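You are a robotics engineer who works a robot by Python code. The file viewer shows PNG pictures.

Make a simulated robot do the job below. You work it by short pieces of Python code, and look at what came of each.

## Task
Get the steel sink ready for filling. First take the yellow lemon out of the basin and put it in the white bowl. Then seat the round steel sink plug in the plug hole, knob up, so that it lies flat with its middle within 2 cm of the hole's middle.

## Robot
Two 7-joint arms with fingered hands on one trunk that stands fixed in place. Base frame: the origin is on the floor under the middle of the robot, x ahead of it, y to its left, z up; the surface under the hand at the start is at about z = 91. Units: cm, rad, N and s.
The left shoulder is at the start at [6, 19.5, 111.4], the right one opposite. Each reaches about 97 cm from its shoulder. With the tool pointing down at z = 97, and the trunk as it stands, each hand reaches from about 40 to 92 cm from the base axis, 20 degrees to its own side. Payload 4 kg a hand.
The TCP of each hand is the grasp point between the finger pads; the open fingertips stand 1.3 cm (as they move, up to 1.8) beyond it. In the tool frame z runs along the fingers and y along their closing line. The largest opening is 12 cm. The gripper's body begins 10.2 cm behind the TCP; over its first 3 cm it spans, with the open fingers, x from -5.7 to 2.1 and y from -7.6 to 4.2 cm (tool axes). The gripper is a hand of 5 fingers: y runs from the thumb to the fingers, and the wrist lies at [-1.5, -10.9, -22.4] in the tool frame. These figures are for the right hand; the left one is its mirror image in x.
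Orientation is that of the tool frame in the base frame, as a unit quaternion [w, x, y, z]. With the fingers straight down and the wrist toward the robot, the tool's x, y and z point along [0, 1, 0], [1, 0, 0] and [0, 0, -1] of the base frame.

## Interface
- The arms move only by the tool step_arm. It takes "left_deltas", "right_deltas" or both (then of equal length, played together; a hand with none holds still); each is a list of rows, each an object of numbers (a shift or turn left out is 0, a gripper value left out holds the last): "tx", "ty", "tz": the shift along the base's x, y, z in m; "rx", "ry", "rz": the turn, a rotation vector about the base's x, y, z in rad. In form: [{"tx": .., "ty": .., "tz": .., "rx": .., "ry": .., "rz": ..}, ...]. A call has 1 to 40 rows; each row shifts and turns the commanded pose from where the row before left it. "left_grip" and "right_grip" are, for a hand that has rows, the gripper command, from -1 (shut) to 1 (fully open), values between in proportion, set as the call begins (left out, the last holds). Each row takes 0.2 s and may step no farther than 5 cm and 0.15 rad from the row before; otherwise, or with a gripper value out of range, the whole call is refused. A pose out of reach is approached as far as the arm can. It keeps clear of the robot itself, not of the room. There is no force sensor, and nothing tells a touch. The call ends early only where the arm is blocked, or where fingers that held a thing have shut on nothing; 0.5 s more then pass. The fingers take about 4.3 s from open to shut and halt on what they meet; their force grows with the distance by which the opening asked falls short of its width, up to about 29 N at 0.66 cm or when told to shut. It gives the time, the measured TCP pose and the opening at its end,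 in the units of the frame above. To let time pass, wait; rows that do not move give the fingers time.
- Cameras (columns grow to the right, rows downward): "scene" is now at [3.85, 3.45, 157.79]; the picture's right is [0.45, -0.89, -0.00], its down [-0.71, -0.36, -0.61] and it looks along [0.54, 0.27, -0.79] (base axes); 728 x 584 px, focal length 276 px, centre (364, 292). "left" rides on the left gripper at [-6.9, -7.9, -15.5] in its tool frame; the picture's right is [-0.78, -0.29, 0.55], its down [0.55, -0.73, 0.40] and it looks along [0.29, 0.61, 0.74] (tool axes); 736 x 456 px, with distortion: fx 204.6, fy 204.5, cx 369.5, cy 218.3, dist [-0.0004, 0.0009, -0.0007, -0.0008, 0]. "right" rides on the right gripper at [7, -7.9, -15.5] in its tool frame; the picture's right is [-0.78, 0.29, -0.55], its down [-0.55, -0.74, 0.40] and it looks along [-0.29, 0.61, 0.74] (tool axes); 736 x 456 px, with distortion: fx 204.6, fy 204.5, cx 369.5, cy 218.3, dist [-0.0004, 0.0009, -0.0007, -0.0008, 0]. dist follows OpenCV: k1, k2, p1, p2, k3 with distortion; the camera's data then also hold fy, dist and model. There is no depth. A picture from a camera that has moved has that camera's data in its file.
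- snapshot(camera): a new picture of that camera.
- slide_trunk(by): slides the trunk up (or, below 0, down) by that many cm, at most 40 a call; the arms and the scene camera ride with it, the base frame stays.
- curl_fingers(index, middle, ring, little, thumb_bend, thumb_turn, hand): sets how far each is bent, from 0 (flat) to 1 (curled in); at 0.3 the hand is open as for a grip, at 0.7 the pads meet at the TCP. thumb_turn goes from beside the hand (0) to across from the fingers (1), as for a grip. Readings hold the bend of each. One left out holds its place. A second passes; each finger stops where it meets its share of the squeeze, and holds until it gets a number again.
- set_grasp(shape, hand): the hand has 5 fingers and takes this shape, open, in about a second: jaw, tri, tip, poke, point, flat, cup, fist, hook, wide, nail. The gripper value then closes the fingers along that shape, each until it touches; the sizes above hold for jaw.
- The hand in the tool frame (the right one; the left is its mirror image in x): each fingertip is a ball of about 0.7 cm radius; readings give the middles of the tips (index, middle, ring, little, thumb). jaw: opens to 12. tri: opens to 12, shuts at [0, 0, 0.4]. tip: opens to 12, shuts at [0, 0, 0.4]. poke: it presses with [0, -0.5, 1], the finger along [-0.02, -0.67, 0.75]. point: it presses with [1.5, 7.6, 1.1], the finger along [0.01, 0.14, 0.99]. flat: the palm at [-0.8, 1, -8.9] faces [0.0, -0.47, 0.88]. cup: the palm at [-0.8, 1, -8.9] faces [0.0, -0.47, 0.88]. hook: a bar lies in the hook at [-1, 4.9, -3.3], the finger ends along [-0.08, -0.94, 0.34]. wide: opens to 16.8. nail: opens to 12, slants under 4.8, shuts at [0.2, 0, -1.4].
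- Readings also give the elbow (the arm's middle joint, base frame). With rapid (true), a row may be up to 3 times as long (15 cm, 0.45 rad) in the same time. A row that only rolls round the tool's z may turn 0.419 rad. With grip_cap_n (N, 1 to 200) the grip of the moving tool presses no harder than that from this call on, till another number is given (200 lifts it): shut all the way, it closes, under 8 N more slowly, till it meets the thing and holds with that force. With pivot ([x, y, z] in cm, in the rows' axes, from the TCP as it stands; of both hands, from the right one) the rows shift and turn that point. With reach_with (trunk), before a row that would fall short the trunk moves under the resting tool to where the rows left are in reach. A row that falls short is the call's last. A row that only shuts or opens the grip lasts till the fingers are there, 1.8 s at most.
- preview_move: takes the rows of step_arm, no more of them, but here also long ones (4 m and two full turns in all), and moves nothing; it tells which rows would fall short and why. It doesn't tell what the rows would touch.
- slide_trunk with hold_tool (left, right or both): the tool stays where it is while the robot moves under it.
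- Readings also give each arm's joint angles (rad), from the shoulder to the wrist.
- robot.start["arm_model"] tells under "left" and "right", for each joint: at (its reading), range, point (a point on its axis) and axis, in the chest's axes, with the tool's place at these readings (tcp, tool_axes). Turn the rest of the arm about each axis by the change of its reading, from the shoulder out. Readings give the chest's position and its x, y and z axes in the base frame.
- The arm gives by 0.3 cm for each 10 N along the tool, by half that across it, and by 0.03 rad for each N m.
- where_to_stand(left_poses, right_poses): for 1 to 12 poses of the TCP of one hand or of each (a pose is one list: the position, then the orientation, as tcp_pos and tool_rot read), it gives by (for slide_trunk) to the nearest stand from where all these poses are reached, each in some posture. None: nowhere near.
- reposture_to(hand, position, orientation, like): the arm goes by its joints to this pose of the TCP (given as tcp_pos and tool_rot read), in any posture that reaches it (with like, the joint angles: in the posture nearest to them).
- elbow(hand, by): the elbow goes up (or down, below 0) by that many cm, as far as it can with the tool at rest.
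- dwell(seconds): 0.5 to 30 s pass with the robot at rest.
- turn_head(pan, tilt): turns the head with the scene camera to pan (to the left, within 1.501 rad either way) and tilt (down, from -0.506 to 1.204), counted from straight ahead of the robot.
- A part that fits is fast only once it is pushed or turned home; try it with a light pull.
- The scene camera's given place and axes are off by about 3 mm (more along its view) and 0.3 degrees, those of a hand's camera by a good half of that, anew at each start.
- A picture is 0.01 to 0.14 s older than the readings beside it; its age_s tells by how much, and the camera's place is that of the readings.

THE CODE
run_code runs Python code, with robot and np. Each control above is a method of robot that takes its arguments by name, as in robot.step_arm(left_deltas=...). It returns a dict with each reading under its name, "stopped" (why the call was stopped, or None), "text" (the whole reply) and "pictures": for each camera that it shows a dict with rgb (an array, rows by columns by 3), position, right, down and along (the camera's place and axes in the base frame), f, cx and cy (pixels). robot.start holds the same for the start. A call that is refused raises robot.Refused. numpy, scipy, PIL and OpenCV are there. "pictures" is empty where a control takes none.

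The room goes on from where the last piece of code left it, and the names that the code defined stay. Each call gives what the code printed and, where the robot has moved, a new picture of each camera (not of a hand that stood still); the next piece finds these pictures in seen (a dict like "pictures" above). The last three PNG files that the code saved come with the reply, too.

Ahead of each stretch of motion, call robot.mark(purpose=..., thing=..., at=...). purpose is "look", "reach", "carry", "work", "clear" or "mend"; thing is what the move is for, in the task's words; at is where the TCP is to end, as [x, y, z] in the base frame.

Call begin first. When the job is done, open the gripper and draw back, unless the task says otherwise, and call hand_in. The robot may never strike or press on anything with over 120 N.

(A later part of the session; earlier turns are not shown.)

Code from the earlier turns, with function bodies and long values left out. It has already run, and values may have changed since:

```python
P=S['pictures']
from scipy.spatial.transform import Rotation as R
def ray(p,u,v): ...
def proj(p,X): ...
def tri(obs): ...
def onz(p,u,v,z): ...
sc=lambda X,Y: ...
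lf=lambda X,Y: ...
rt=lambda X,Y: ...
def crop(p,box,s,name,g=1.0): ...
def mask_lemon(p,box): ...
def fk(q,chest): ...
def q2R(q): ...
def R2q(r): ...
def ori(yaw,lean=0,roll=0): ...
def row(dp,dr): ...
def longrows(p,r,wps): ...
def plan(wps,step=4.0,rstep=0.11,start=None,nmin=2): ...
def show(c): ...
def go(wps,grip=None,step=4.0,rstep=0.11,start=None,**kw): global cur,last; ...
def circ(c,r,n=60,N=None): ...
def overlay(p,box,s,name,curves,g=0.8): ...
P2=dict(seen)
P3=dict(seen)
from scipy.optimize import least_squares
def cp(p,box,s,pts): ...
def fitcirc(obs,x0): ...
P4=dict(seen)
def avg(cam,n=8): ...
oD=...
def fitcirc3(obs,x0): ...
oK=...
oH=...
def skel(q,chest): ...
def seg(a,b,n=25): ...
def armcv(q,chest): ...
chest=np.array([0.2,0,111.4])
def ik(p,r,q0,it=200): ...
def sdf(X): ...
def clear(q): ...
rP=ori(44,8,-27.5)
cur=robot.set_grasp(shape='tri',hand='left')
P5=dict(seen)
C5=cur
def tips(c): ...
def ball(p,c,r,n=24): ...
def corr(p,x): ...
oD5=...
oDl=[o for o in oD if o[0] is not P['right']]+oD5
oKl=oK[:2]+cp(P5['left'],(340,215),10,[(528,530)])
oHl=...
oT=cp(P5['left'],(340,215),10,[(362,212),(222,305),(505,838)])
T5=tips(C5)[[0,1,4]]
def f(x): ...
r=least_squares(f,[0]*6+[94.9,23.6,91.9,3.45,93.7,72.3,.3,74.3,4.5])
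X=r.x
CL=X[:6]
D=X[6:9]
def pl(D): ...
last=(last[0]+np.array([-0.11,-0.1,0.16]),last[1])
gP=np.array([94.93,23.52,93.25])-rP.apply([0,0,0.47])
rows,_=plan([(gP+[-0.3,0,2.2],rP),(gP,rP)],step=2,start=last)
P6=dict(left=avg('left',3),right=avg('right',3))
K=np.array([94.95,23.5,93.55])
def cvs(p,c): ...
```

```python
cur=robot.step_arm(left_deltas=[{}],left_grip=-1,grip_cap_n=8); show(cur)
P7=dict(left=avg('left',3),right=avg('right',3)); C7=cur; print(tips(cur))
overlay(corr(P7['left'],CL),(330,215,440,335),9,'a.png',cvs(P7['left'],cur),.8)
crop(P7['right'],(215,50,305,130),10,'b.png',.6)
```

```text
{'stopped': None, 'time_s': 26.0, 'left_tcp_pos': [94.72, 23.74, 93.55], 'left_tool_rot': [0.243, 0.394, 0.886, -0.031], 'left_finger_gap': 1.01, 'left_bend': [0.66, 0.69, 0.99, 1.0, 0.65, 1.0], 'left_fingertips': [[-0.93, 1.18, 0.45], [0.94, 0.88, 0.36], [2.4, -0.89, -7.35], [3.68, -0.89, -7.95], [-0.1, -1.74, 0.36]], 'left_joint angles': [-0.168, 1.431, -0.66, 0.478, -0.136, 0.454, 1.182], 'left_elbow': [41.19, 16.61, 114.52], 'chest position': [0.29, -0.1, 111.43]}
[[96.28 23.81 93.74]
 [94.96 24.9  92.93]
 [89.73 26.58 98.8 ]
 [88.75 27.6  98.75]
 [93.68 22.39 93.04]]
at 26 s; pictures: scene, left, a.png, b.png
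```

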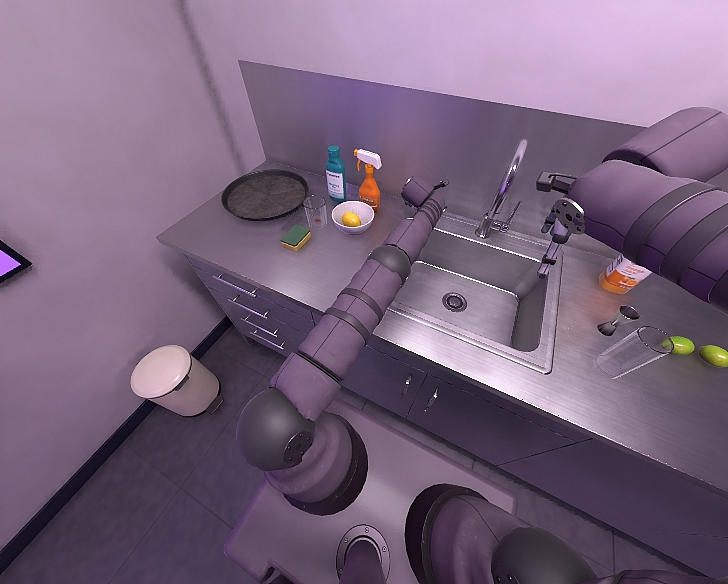

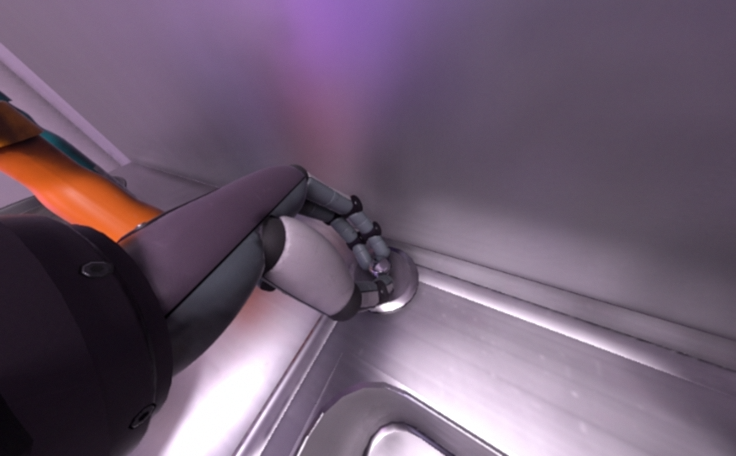

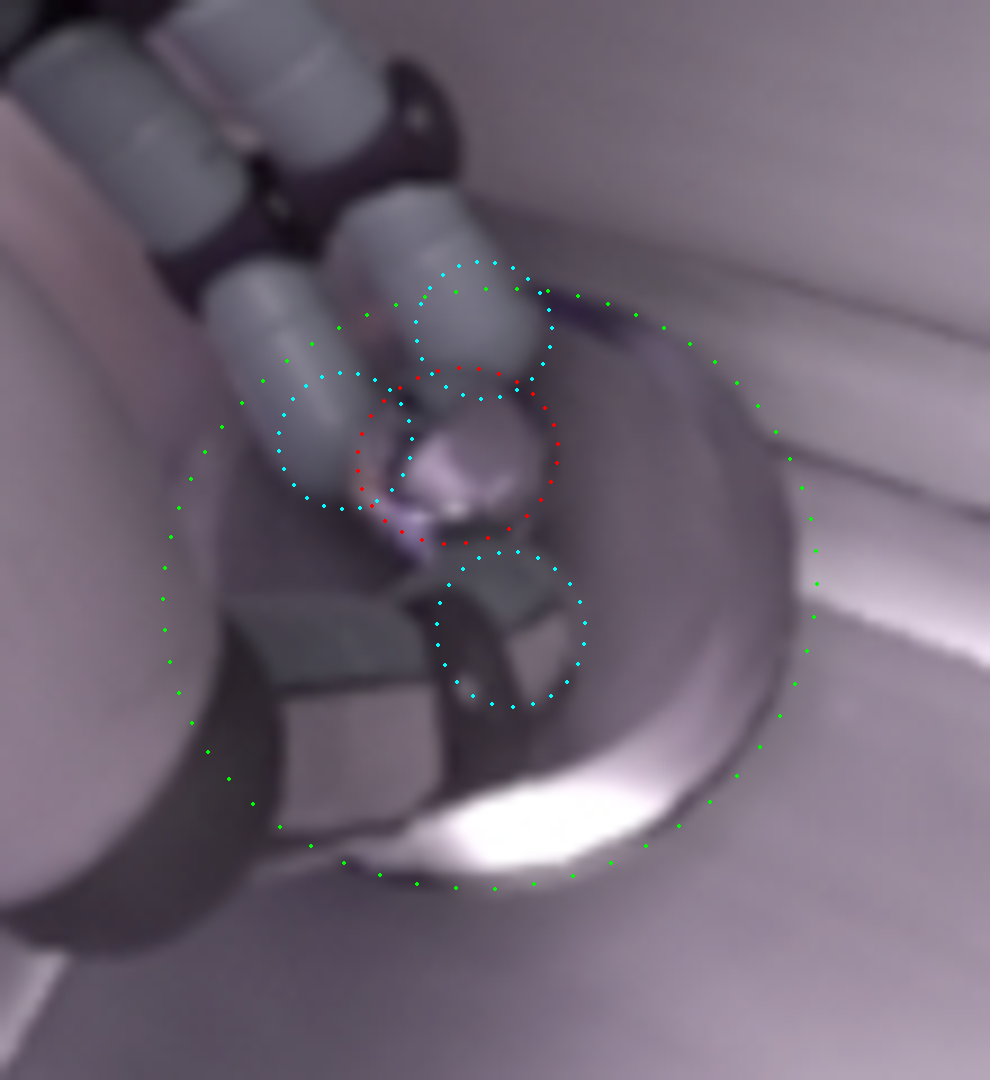

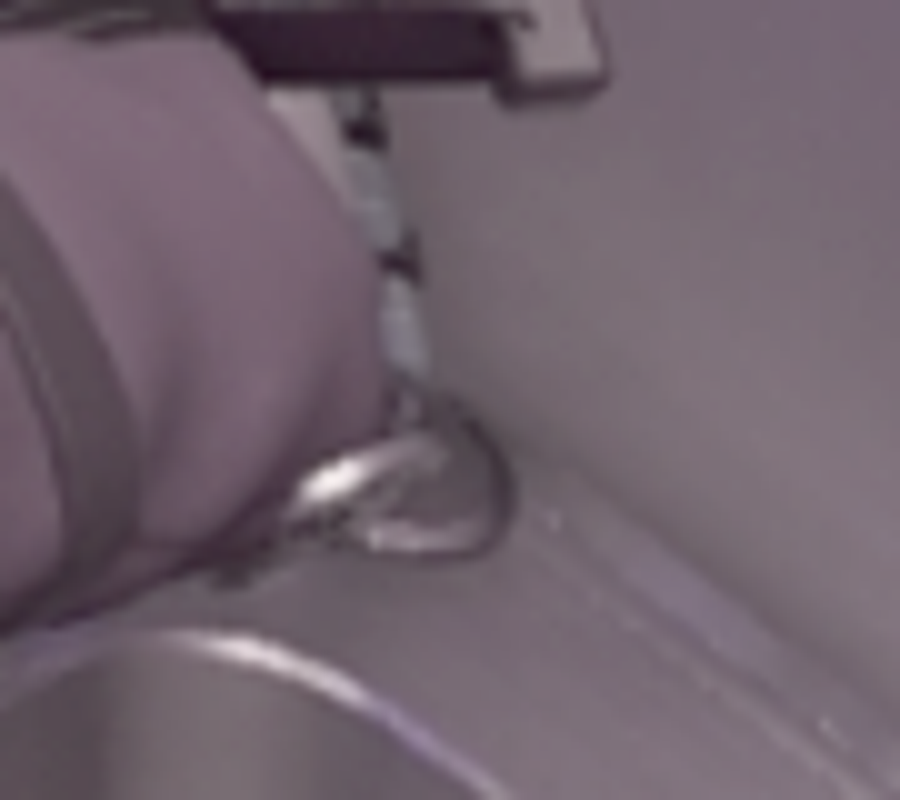

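```python
robot.mark(purpose='carry',thing='round steel sink plug',at=[72.3,0.4,76.6])
go([(gP+[-0.2,0,2],rP),(gP+[-2.5,-0.7,4],rP)],step=2,start=last)
P8=dict(left=avg('left',3),right=avg('right',3)); C8=cur
crop(P8['left'],(330,215,440,335),9,'a.png',.8)
crop(P8['right'],(215,40,315,130),10,'b.png',.6)
```

```text
5 rows
{'stopped': None, 'time_s': 27.5, 'left_tcp_pos': [92.2, 22.83, 97.55], 'left_tool_rot': [0.243, 0.394, 0.886, -0.03], 'left_finger_gap': 1.01, 'left_bend': [0.66, 0.68, 1.0, 1.0, 0.65, 1.0], 'left_fingertips': [[-0.86, 1.21, 0.52], [0.8, 0.97, 0.52], [2.35, -0.57, -7.83], [3.83, -0.78, -8.39], [0.05, -1.72, 0.34]], 'left_joint angles': [-0.325, 1.267, -0.747, 0.806, -0.065, 0.347, 1.155], 'left_elbow': [39.4, 13.86, 121.71], 'chest position': [0.3, -0.1, 111.43]}
at 27 s; pictures: scene, left, a.png, b.png
```

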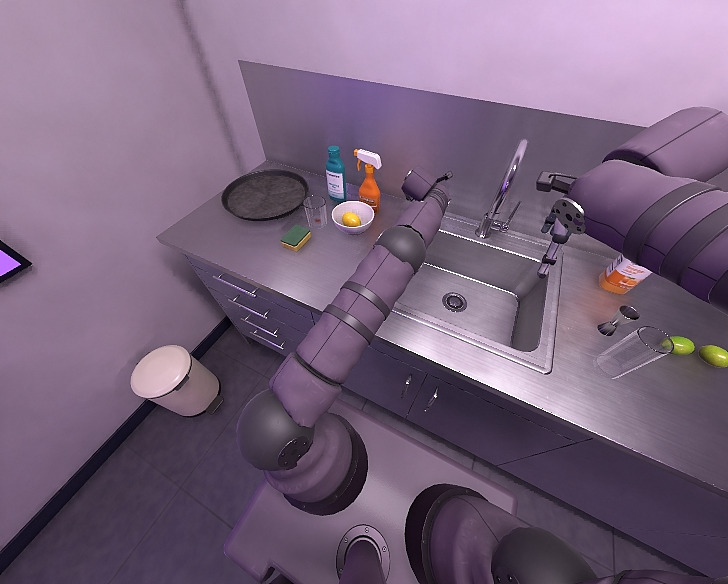

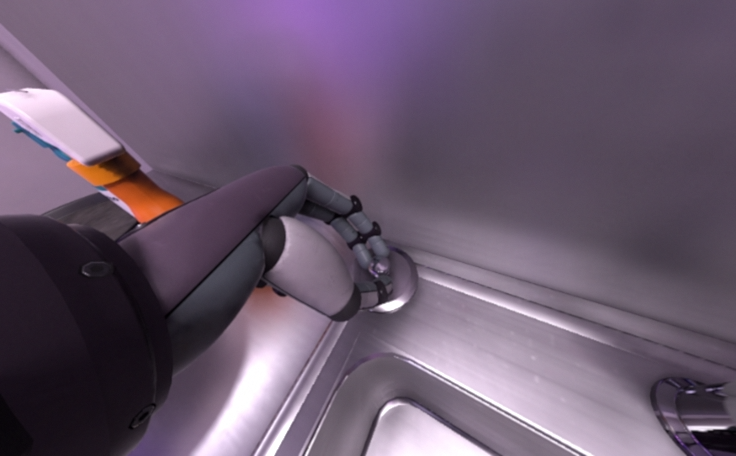

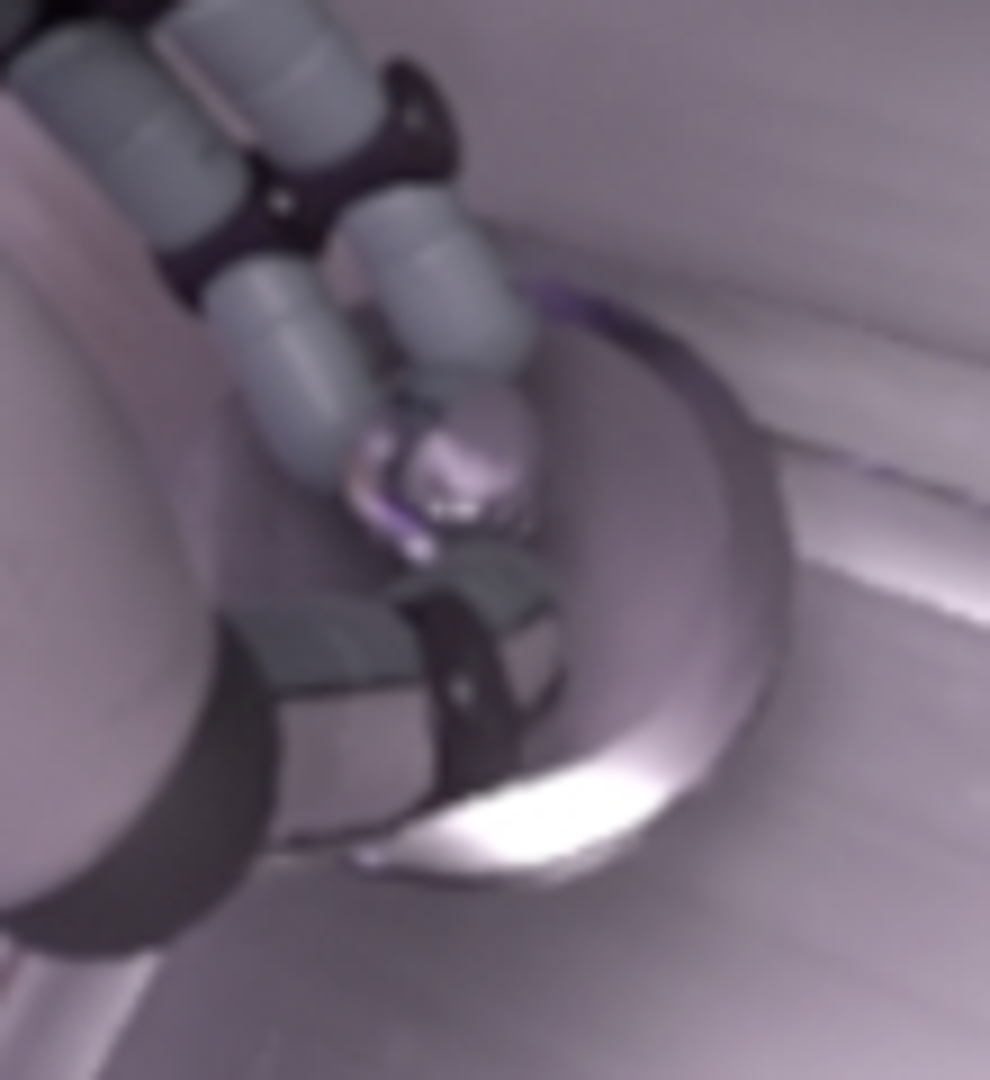

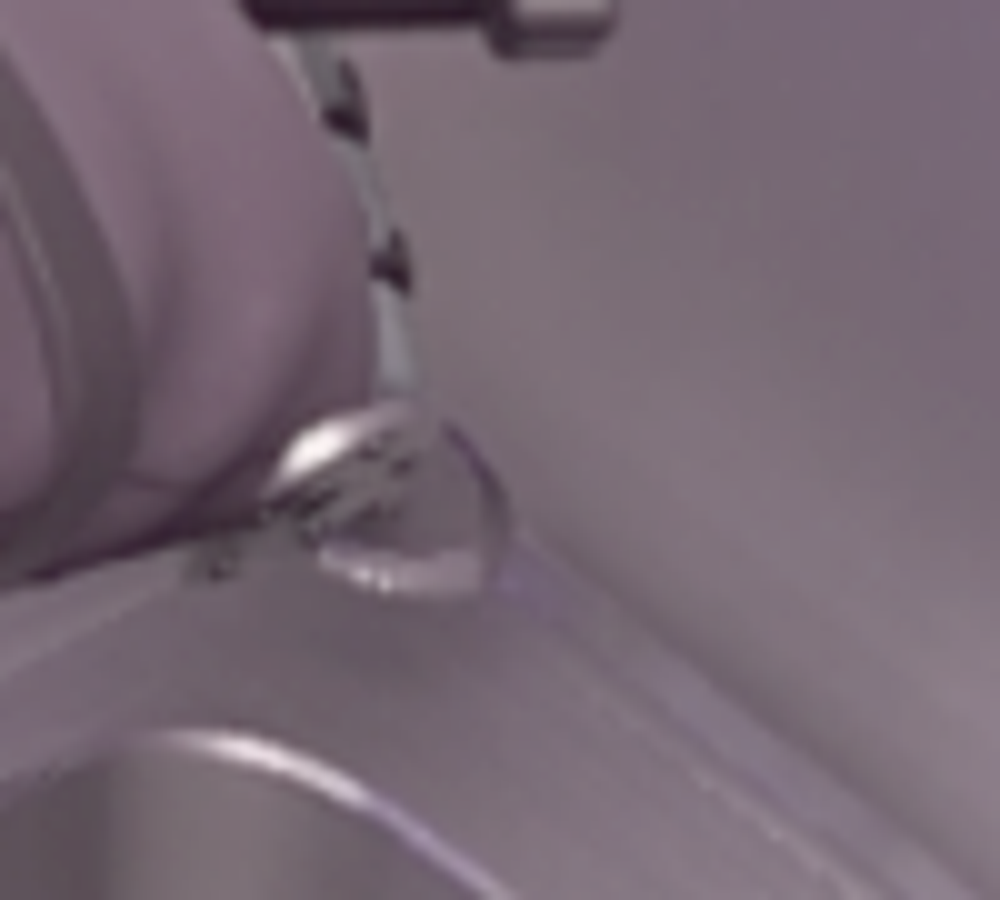

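```python
L8=corr(P8['left'],CL)
o8=cp(L8,(330,215),9,[(550,280),(650,312),(735,395),(785,510),(792,620),(755,730),(670,825),(560,880),(440,880),(355,865),(170,520),(190,450)])
o8r=cp(P8['right'],(215,40),10,[(455,420),(495,470),(513,530),(495,585),(440,603),(370,595),(320,565)])
k8=cp(L8,(330,215),9,[(447,462)])[0]
def fitplug(obs,kobs,x0):
    def f(x):
        n=np.array([x[3],x[4],1]);n/=np.linalg.norm(n);out=[]
        for p,u,v in obs:
            o,d=ray(p,u,v); t=((x[:3]-o)@n)/(d@n); Y=o+d*t; out.append((np.linalg.norm(Y-x[:3])-3.47)*20/t)
        for p,u,v in kobs: out+=list((proj(p,x[:3]+1.95*n)[0]-[u,v])*0.1)
        return out
    r=least_squares(f,list(x0)+[0,0]); return r.x,np.std(r.fun)
print(fitplug(o8,[k8],[92.4,22.7,95.6]),fitplug(o8+o8r,[k8],[92.4,22.7,95.6]))
th=np.linspace(0,np.pi,20)
tap=np.r_[seg([93,.3,91],[93,.3,118]),np.c_[84.5+8.5*np.cos(th),.3+0*th,118+8.5*np.sin(th)],seg([76,.3,118],[76,.3,109.5])]
rH=ori(-11,6,-25)
wps=[([81,16,96],ori(20,7,-26.5)),([74.5,6.5,88],ori(-1,6,-25.5)),([72.2,0.6,80.5],rH)]
rows,poses=plan(wps,step=3,rstep=.09,start=last)
q=cur['left_joint angles']
for p,r in poses:
    q,e=ik(p,r,q); t,Rm,pts,ax,c=skel(q,chest)
    dt=lambda Y:np.linalg.norm(tap-Y,axis=1).min().round(1)
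    print(p,{k:float(v) for k,v in clear(q)[0].items()},'tap',dt(t+Rm@[-6.9,-7.9,-15.5]),dt(c),dt(t+Rm@[0,3,-10]),pts[3])
print(robot.preview_move(left_deltas=rows)['text'])
```

```text
(array([92.48, 22.97, 95.13, -0.08, -0.05]), np.float64(0.03716808683379953)) (array([92.33, 22.87, 95.48, -0.06, -0.02]), np.float64(0.06940485782011493))
[92.24 22.94 97.66] {'fore': 18.0, 'cap': 18.0, 'wrist': 14.6, 'cam': 13.0} tap 18.3 15.9 27.3 [ 39.68  14.31 121.42]
[91.18 22.48 97.65] {'fore': 18.3, 'cap': 18.2, 'wrist': 14.6, 'cam': 14.2} tap 17.6 16.1 27.0 [ 39.08  14.1  123.15]
[89.12 21.51 97.55] {'fore': 18.7, 'cap': 18.7, 'wrist': 14.5, 'cam': 16.6} tap 16.4 16.6 26.4 [ 37.94  14.28 126.03]
[86.64 20.17 97.28] {'fore': 19.0, 'cap': 19.1, 'wrist': 14.3, 'cam': 19.5} tap 15.2 17.5 25.7 [ 36.63  15.25 128.87]
[84.32 18.7  96.88] {'fore': 19.2, 'cap': 19.4, 'wrist': 14.0, 'cam': 19.9} tap 14.5 18.4 24.8 [ 35.5   16.66 130.98]
[82.2  17.09 96.37] {'fore': 19.2, 'cap': 19.5, 'wrist': 13.6, 'cam': 19.8} tap 14.0 19.3 22.8 [ 34.58  18.26 132.44]
[80.33 15.31 95.71] {'fore': 19.1, 'cap': 19.5, 'wrist': 13.1, 'cam': 19.7} tap 13.7 19.9 20.9 [ 33.95  19.84 133.29]
[78.67 13.35 94.47] {'fore': 18.5, 'cap': 18.9, 'wrist': 12.1, 'cam': 19.2} tap 13.4 20.3 19.0 [ 33.78  21.13 133.45]
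[77.29 11.41 92.86] {'fore': 17.6, 'cap': 17.9, 'wrist': 10.9, 'cam': 18.6} tap 13.2 20.4 17.6 [ 33.99  22.02 133.1 ]
[76.1   9.5  91.06] {'fore': 16.3, 'cap': 16.2, 'wrist': 9.8, 'cam': 18.1} tap 13.3 20.4 16.6 [ 34.45  22.61 132.41]
[75.05  7.61 89.15] {'fore': 14.5, 'cap': 14.4, 'wrist': 8.8, 'cam': 16.9} tap 13.7 20.3 16.1 [ 35.08  22.96 131.47]
[74.13  5.72 87.17] {'fore': 12.7, 'cap': 12.6, 'wrist': 8.1, 'cam': 15.0} tap 14.5 20.4 16.2 [ 35.81  23.1  130.33]
[73.34  3.93 85.06] {'fore': 10.7, 'cap': 10.6, 'wrist': 7.7, 'cam': 13.1} tap 15.6 20.5 17.0 [ 36.64  23.01 128.98]
[72.68  2.23 82.83] {'fore': 8.8, 'cap': 8.7, 'wrist': 7.6, 'cam': 11.3} tap 17.0 20.9 18.3 [ 37.52  22.7  127.42]
[72.34  1.14 81.28] {'fore': 7.6, 'cap': 7.4, 'wrist': 7.5, 'cam': 10.3} tap 18.1 21.3 18.5 [ 38.1   22.39 126.27]
[72.2  0.6 80.5] {'fore': 7.0, 'cap': 6.8, 'wrist': 7.4, 'cam': 9.9} tap 18.7 21.5 18.5 [ 38.4   22.2  125.66]
every row is in reach
left fingertips at the last pose, as now bent (base frame): [[73.1, -0.6, 80.4], [73.3, 1.0, 79.7], [72.0, 6.3, 86.3], [72.2, 7.8, 86.3], [70.5, 0.8, 79.8]]
at 27 s; pictures: scene
```

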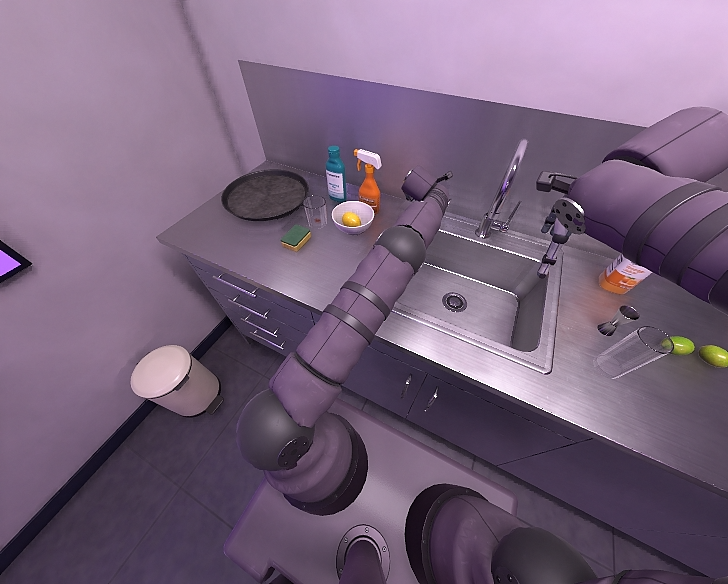

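```python
rH=ori(-9,4,-26)
offT=q2R(C8['left_tool_rot']).inv().apply(np.array([92.37,22.88,95.45])-C8['left_tcp_pos']); print(offT,rH.apply(offT))
H=np.array([72.35,0.2,74.3]); gH=H-rH.apply(offT)
robot.mark(purpose='carry',thing='round steel sink plug',at=[float(gH[0]),float(gH[1]),76.6])
go([([81,16,96],ori(21,6,-27)),([74.5,6.5,88],ori(0,4.5,-26.2)),([gH[0],gH[1],80.5],rH)],step=3,rstep=.09,start=last)
P9=dict(left=avg('left',3),right=avg('right',3),scene=avg('scene',3)); C9=cur
Dp=np.array(cur['left_tcp_pos'])+q2R(cur['left_tool_rot']).apply(offT); print(Dp)
cv=[(circ(H,4.5),'lime'),(circ(Dp,3.47),'red')]
overlay(corr(P9['left'],CL),(330,215,440,335),9,'a.png',cv,.8)
overlay(P9['right'],(235,185,315,260),12,'b.png',cv,.6)
overlay(P9['scene'],(425,265,495,325),14,'c.png',cv,.7)
```

```text
[ 0.89 -0.13  1.91] [ 0.01 -0.04 -2.11]
15 rows
{'stopped': None, 'time_s': 30.9, 'left_tcp_pos': [72.15, 0.32, 80.32], 'left_tool_rot': [0.169, 0.744, 0.629, -0.149], 'left_finger_gap': 1.02, 'left_bend': [0.66, 0.69, 1.0, 1.0, 0.64, 1.0], 'left_fingertips': [[-0.99, 1.18, 0.61], [0.9, 0.9, 0.43], [2.35, -0.57, -7.83], [3.76, -0.62, -8.44], [-0.01, -1.73, 0.43]], 'left_joint angles': [-0.075, 1.049, 0.091, 1.569, -0.384, -0.136, 0.36], 'left_elbow': [38.32, 21.64, 125.81], 'chest position': [0.28, -0.1, 111.43]}
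[72.15  0.29 78.21]
at 31 s; pictures: scene, left, a.png, b.png, c.png
```

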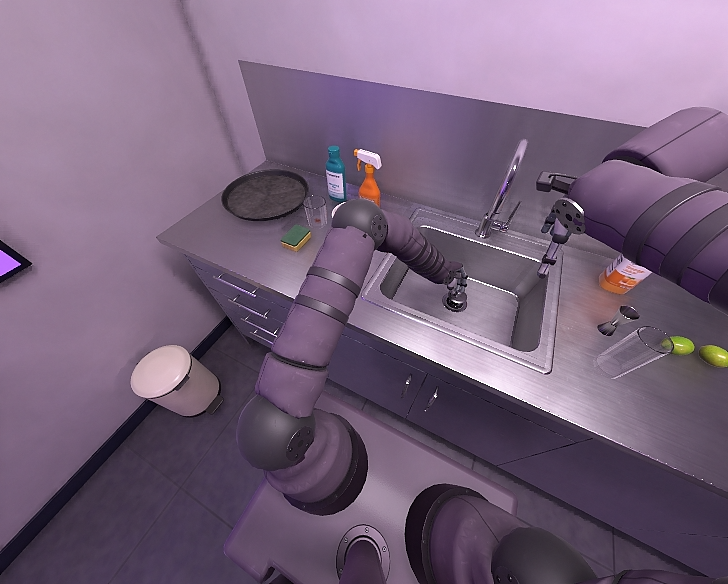

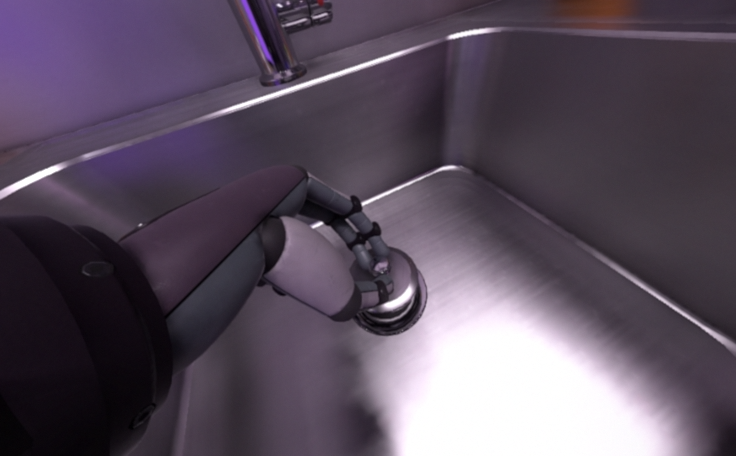

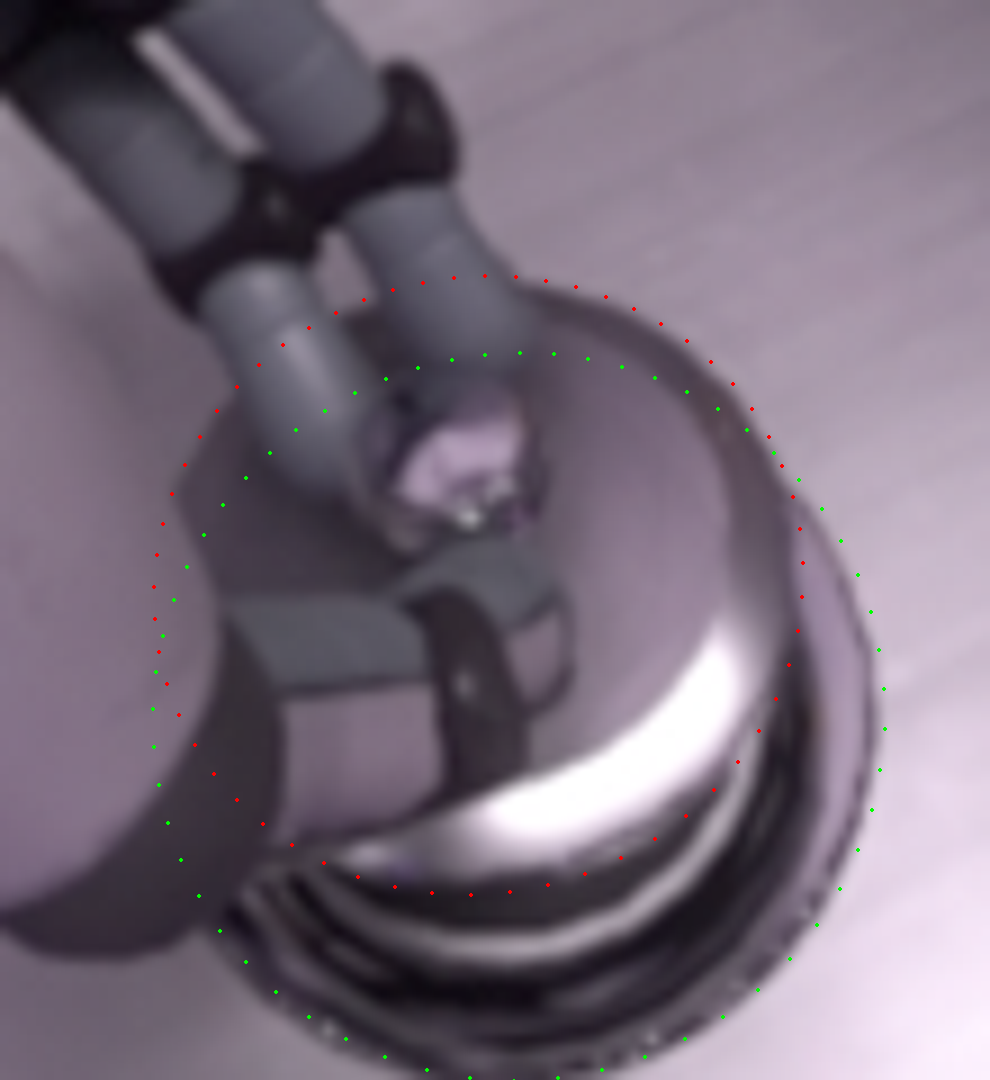

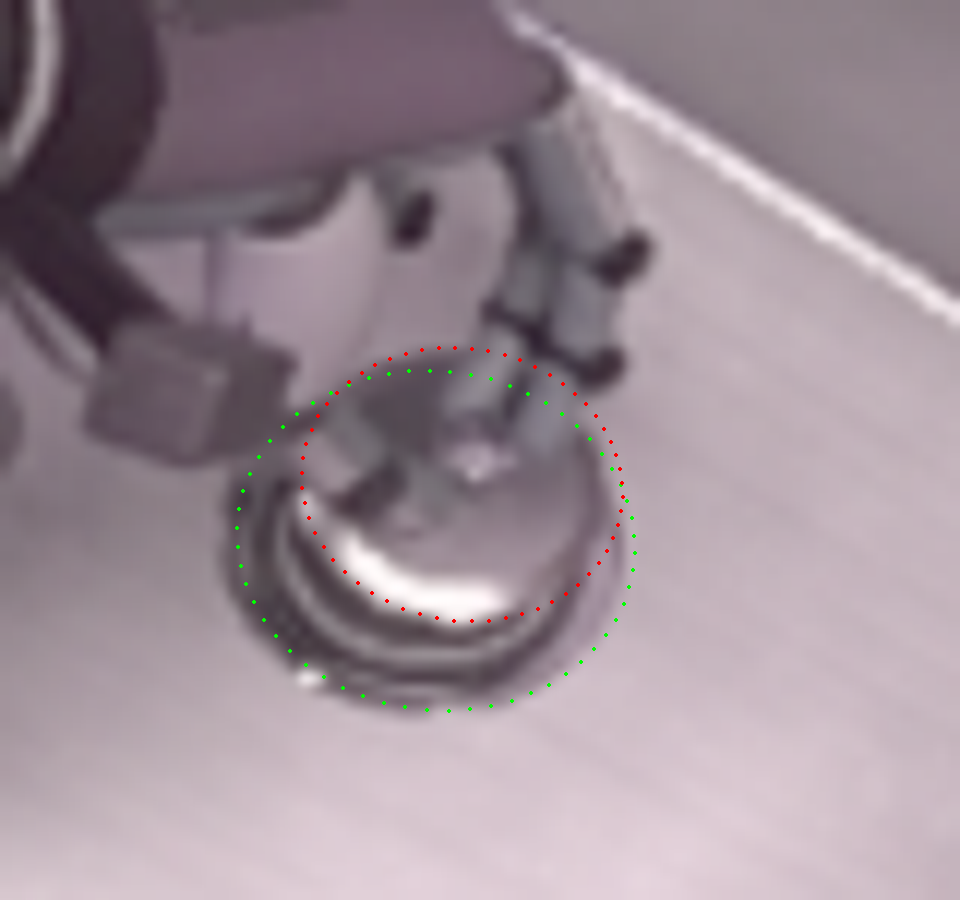

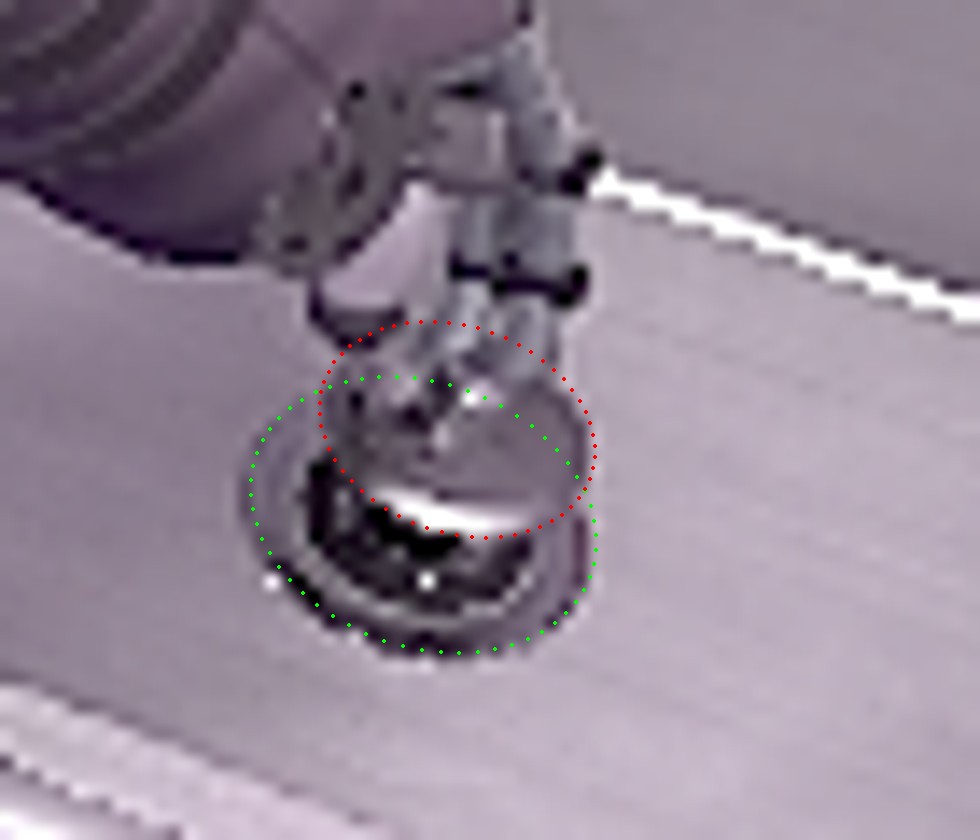

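```python
go([(last[0]+[0.15,-0.05,-3.75],rH)],step=1.5,start=last)
print('aim',last[0], 'expected z',80.32-3.75)
PA=dict(left=avg('left',3),right=avg('right',3),scene=avg('scene',3)); CA=cur
Dp=np.array(cur['left_tcp_pos'])+q2R(cur['left_tool_rot']).apply(offT); print(Dp)
cv=[(circ(H,4.5),'lime'),(circ(Dp,3.47),'red')]
overlay(corr(PA['left'],CL),(330,215,440,335),9,'a.png',cv,.8)
overlay(PA['right'],(235,185,315,260),12,'b.png',[],.6)
overlay(PA['scene'],(425,265,495,325),14,'c.png',[],.7)
```

```text
5 rows
{'stopped': None, 'time_s': 32.3, 'left_tcp_pos': [72.21, 0.31, 76.74], 'left_tool_rot': [0.169, 0.744, 0.629, -0.149], 'left_finger_gap': 1.02, 'left_bend': [0.66, 0.69, 1.0, 1.0, 0.64, 1.0], 'left_fingertips': [[-0.99, 1.18, 0.61], [0.9, 0.9, 0.43], [2.35, -0.57, -7.83], [3.76, -0.62, -8.44], [-0.01, -1.73, 0.43]], 'left_joint angles': [-0.052, 1.133, 0.091, 1.522, -0.394, -0.171, 0.344], 'left_elbow': [39.3, 21.27, 122.99], 'chest position': [0.29, -0.1, 111.43]}
aim [72.49  0.19 76.75] expected z 76.57
[72.21  0.28 74.63]
at 32 s; pictures: scene, left, a.png, b.png, c.png
```

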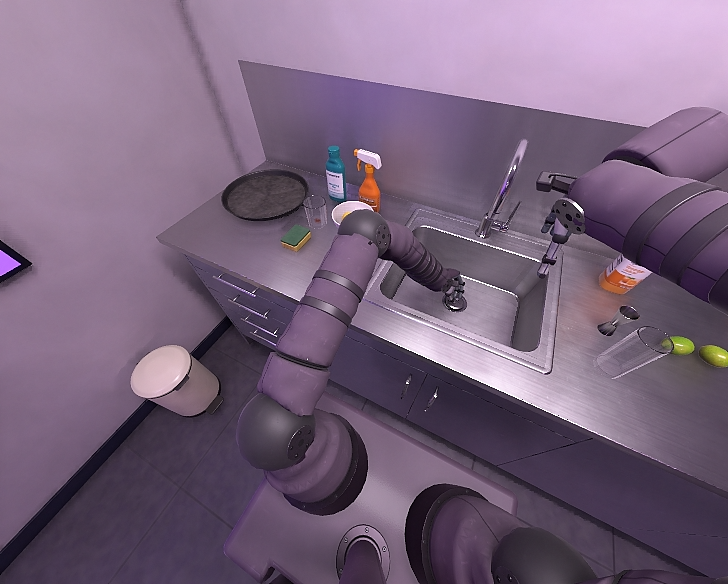

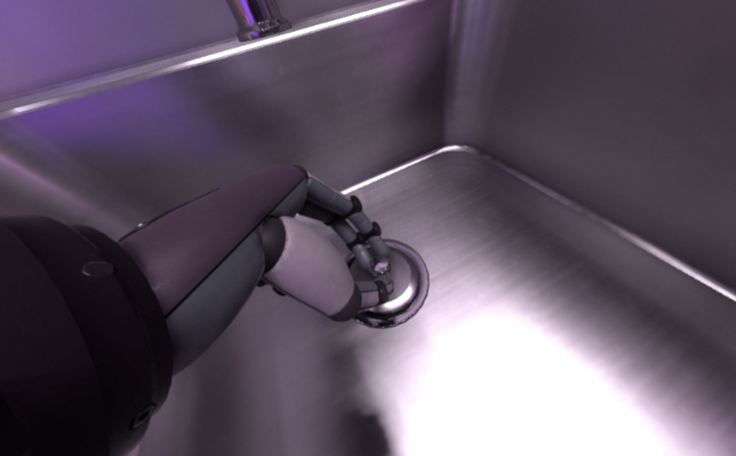

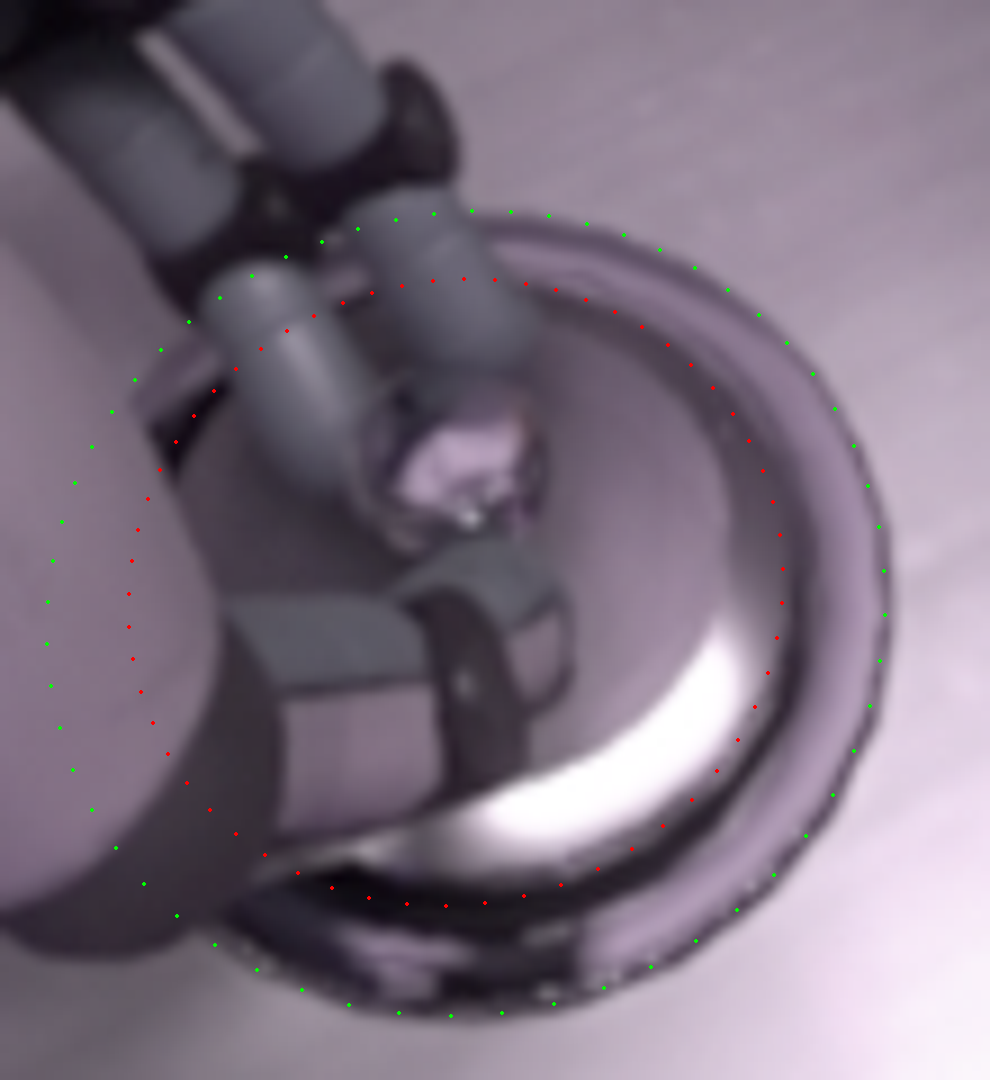

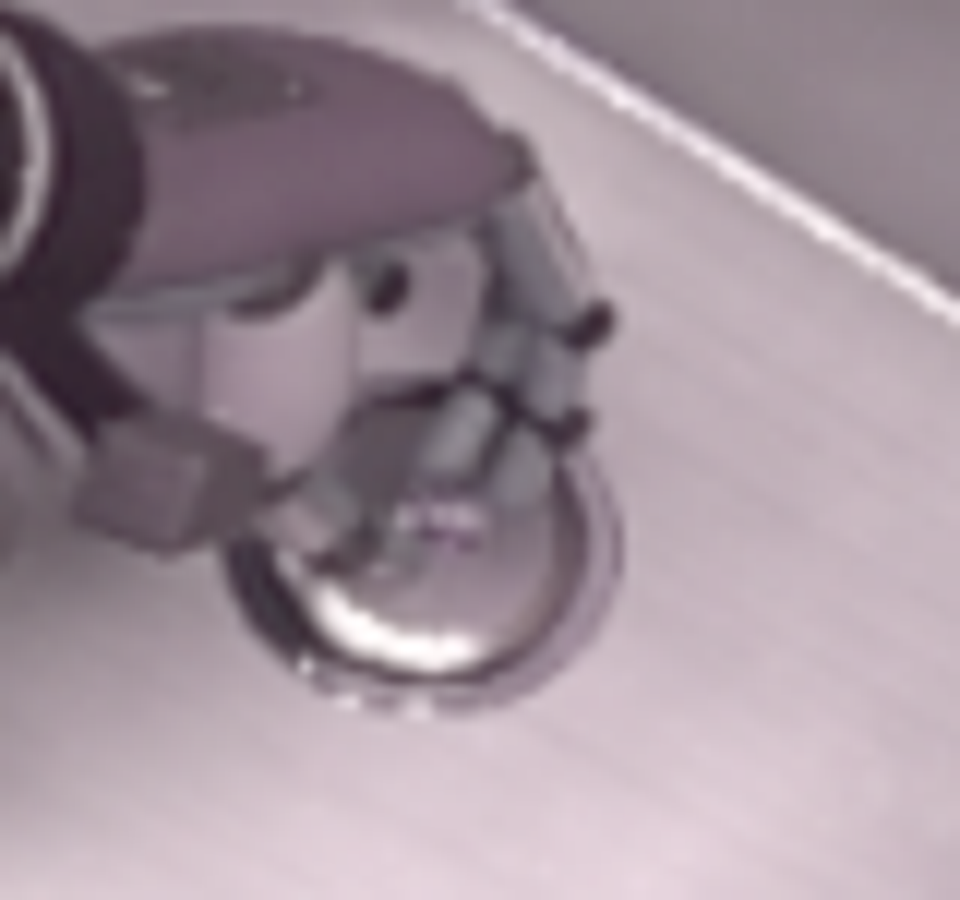

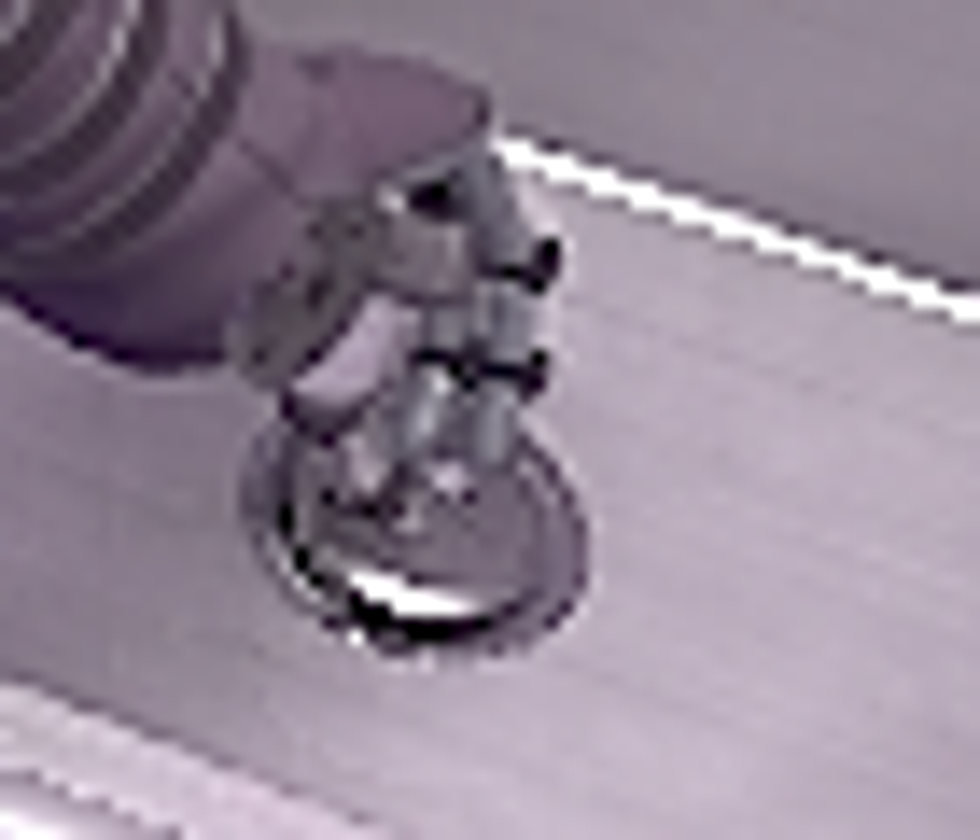

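```python
go([(last[0]+[0,0,-0.42],rH)],step=1.0,start=last)
PB=dict(left=avg('left',3)); CB=cur
overlay(corr(PB['left'],CL),(330,215,440,335),9,'a.png',[(circ(H,4.5),'lime')],.8)
```

```text
2 rows
{'stopped': None, 'time_s': 33.4, 'left_tcp_pos': [72.3, 0.28, 76.27], 'left_tool_rot': [0.171, 0.744, 0.629, -0.149], 'left_finger_gap': 1.01, 'left_bend': [0.66, 0.69, 1.0, 1.0, 0.64, 1.0], 'left_fingertips': [[-0.96, 1.27, 0.55], [0.9, 0.9, 0.43], [2.35, -0.57, -7.83], [3.76, -0.62, -8.44], [-0.01, -1.73, 0.43]], 'left_joint angles': [-0.051, 1.141, 0.091, 1.515, -0.394, -0.176, 0.342], 'left_elbow': [39.74, 21.44, 122.62], 'chest position': [0.27, -0.1, 111.43]}
at 33 s; pictures: scene, left, a.png
```

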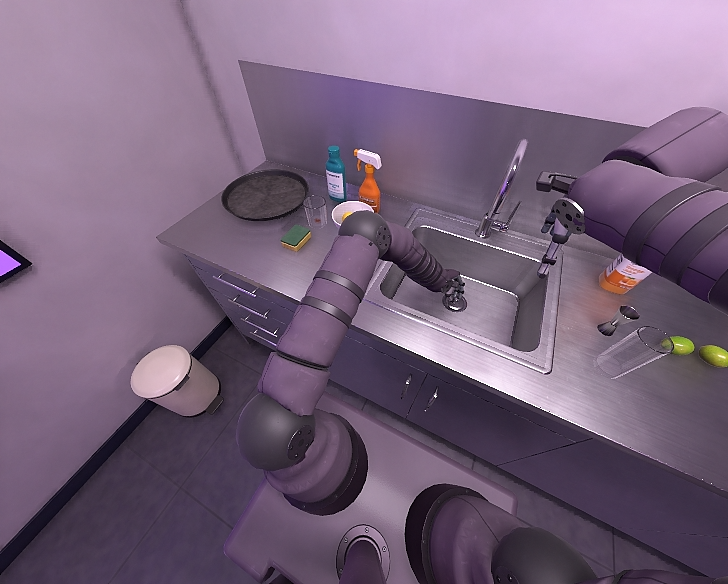

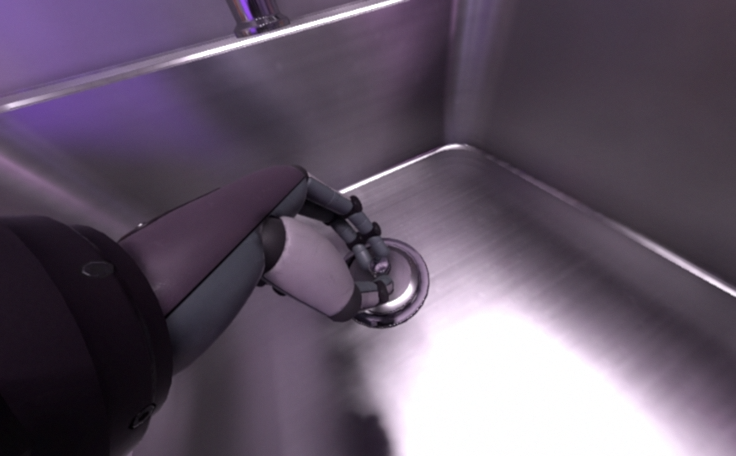

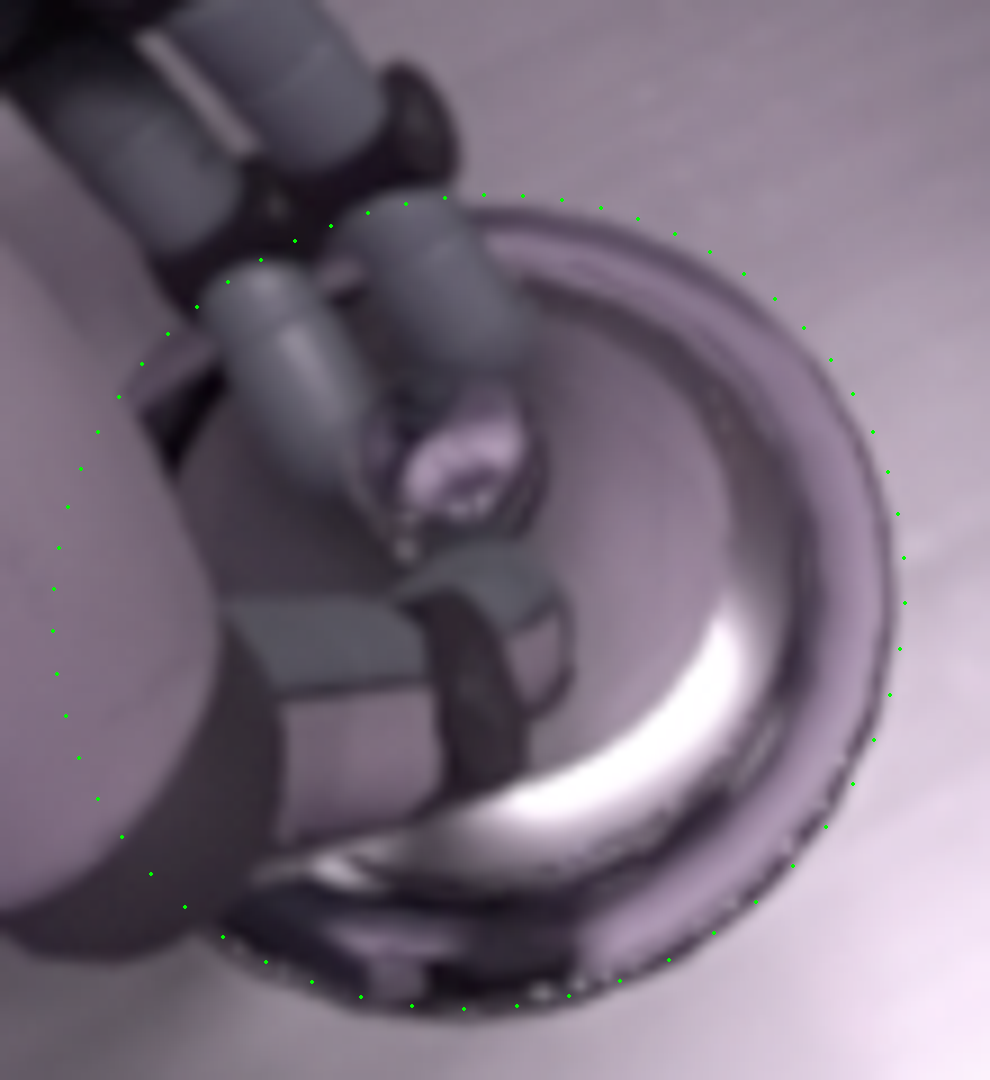

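```python
robot.mark(purpose='work',thing='round steel sink plug',at=[72.3,0.3,76.1])
go([(last[0]+[0,0,-0.22],rH)],step=1.0,start=last)
PC=dict(left=avg('left',2))
overlay(corr(PC['left'],CL),(330,215,440,335),9,'a.png',[],.8)
robot.mark(purpose='clear',thing='round steel sink plug',at=[60,22,108])
cur=robot.step_arm(left_deltas=[{}],left_grip=-0.33); show(cur)
PD=dict(left=avg('left',2))
overlay(corr(PD['left'],CL),(330,215,440,335),9,'b.png',[],.8)
```

```text
2 rows
{'stopped': None, 'time_s': 34.3, 'left_tcp_pos': [72.44, 0.25, 76.21], 'left_tool_rot': [0.171, 0.744, 0.628, -0.149], 'left_finger_gap': 1.08, 'left_bend': [0.67, 0.69, 1.0, 1.0, 0.64, 1.0], 'left_fingertips': [[-0.98, 1.03, 0.47], [0.9, 0.9, 0.43], [2.35, -0.57, -7.83], [3.76, -0.62, -8.44], [-0.16, -1.78, 0.33]], 'left_joint angles': [-0.052, 1.145, 0.091, 1.511, -0.396, -0.178, 0.342], 'left_elbow': [39.47, 21.32, 122.88], 'chest position': [0.24, 0.04, 111.42]}
{'stopped': None, 'time_s': 35.8, 'left_tcp_pos': [72.32, 0.15, 76.26], 'left_tool_rot': [0.17, 0.743, 0.629, -0.15], 'left_finger_gap': 4.94, 'left_bend': [0.57, 0.55, 0.95, 0.96, 0.53, 1.0], 'left_fingertips': [[-0.91, 2.73, 0.54], [0.83, 3.15, 0.48], [2.33, -0.95, -6.63], [3.74, -1.11, -7.33], [-0.08, -3.22, 0.19]], 'left_joint angles': [-0.051, 1.145, 0.091, 1.51, -0.396, -0.173, 0.344], 'left_elbow': [39.45, 21.37, 122.55], 'chest position': [0.26, 0.04, 111.42]}
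at 36 s; pictures: scene, left, a.png, b.png
```

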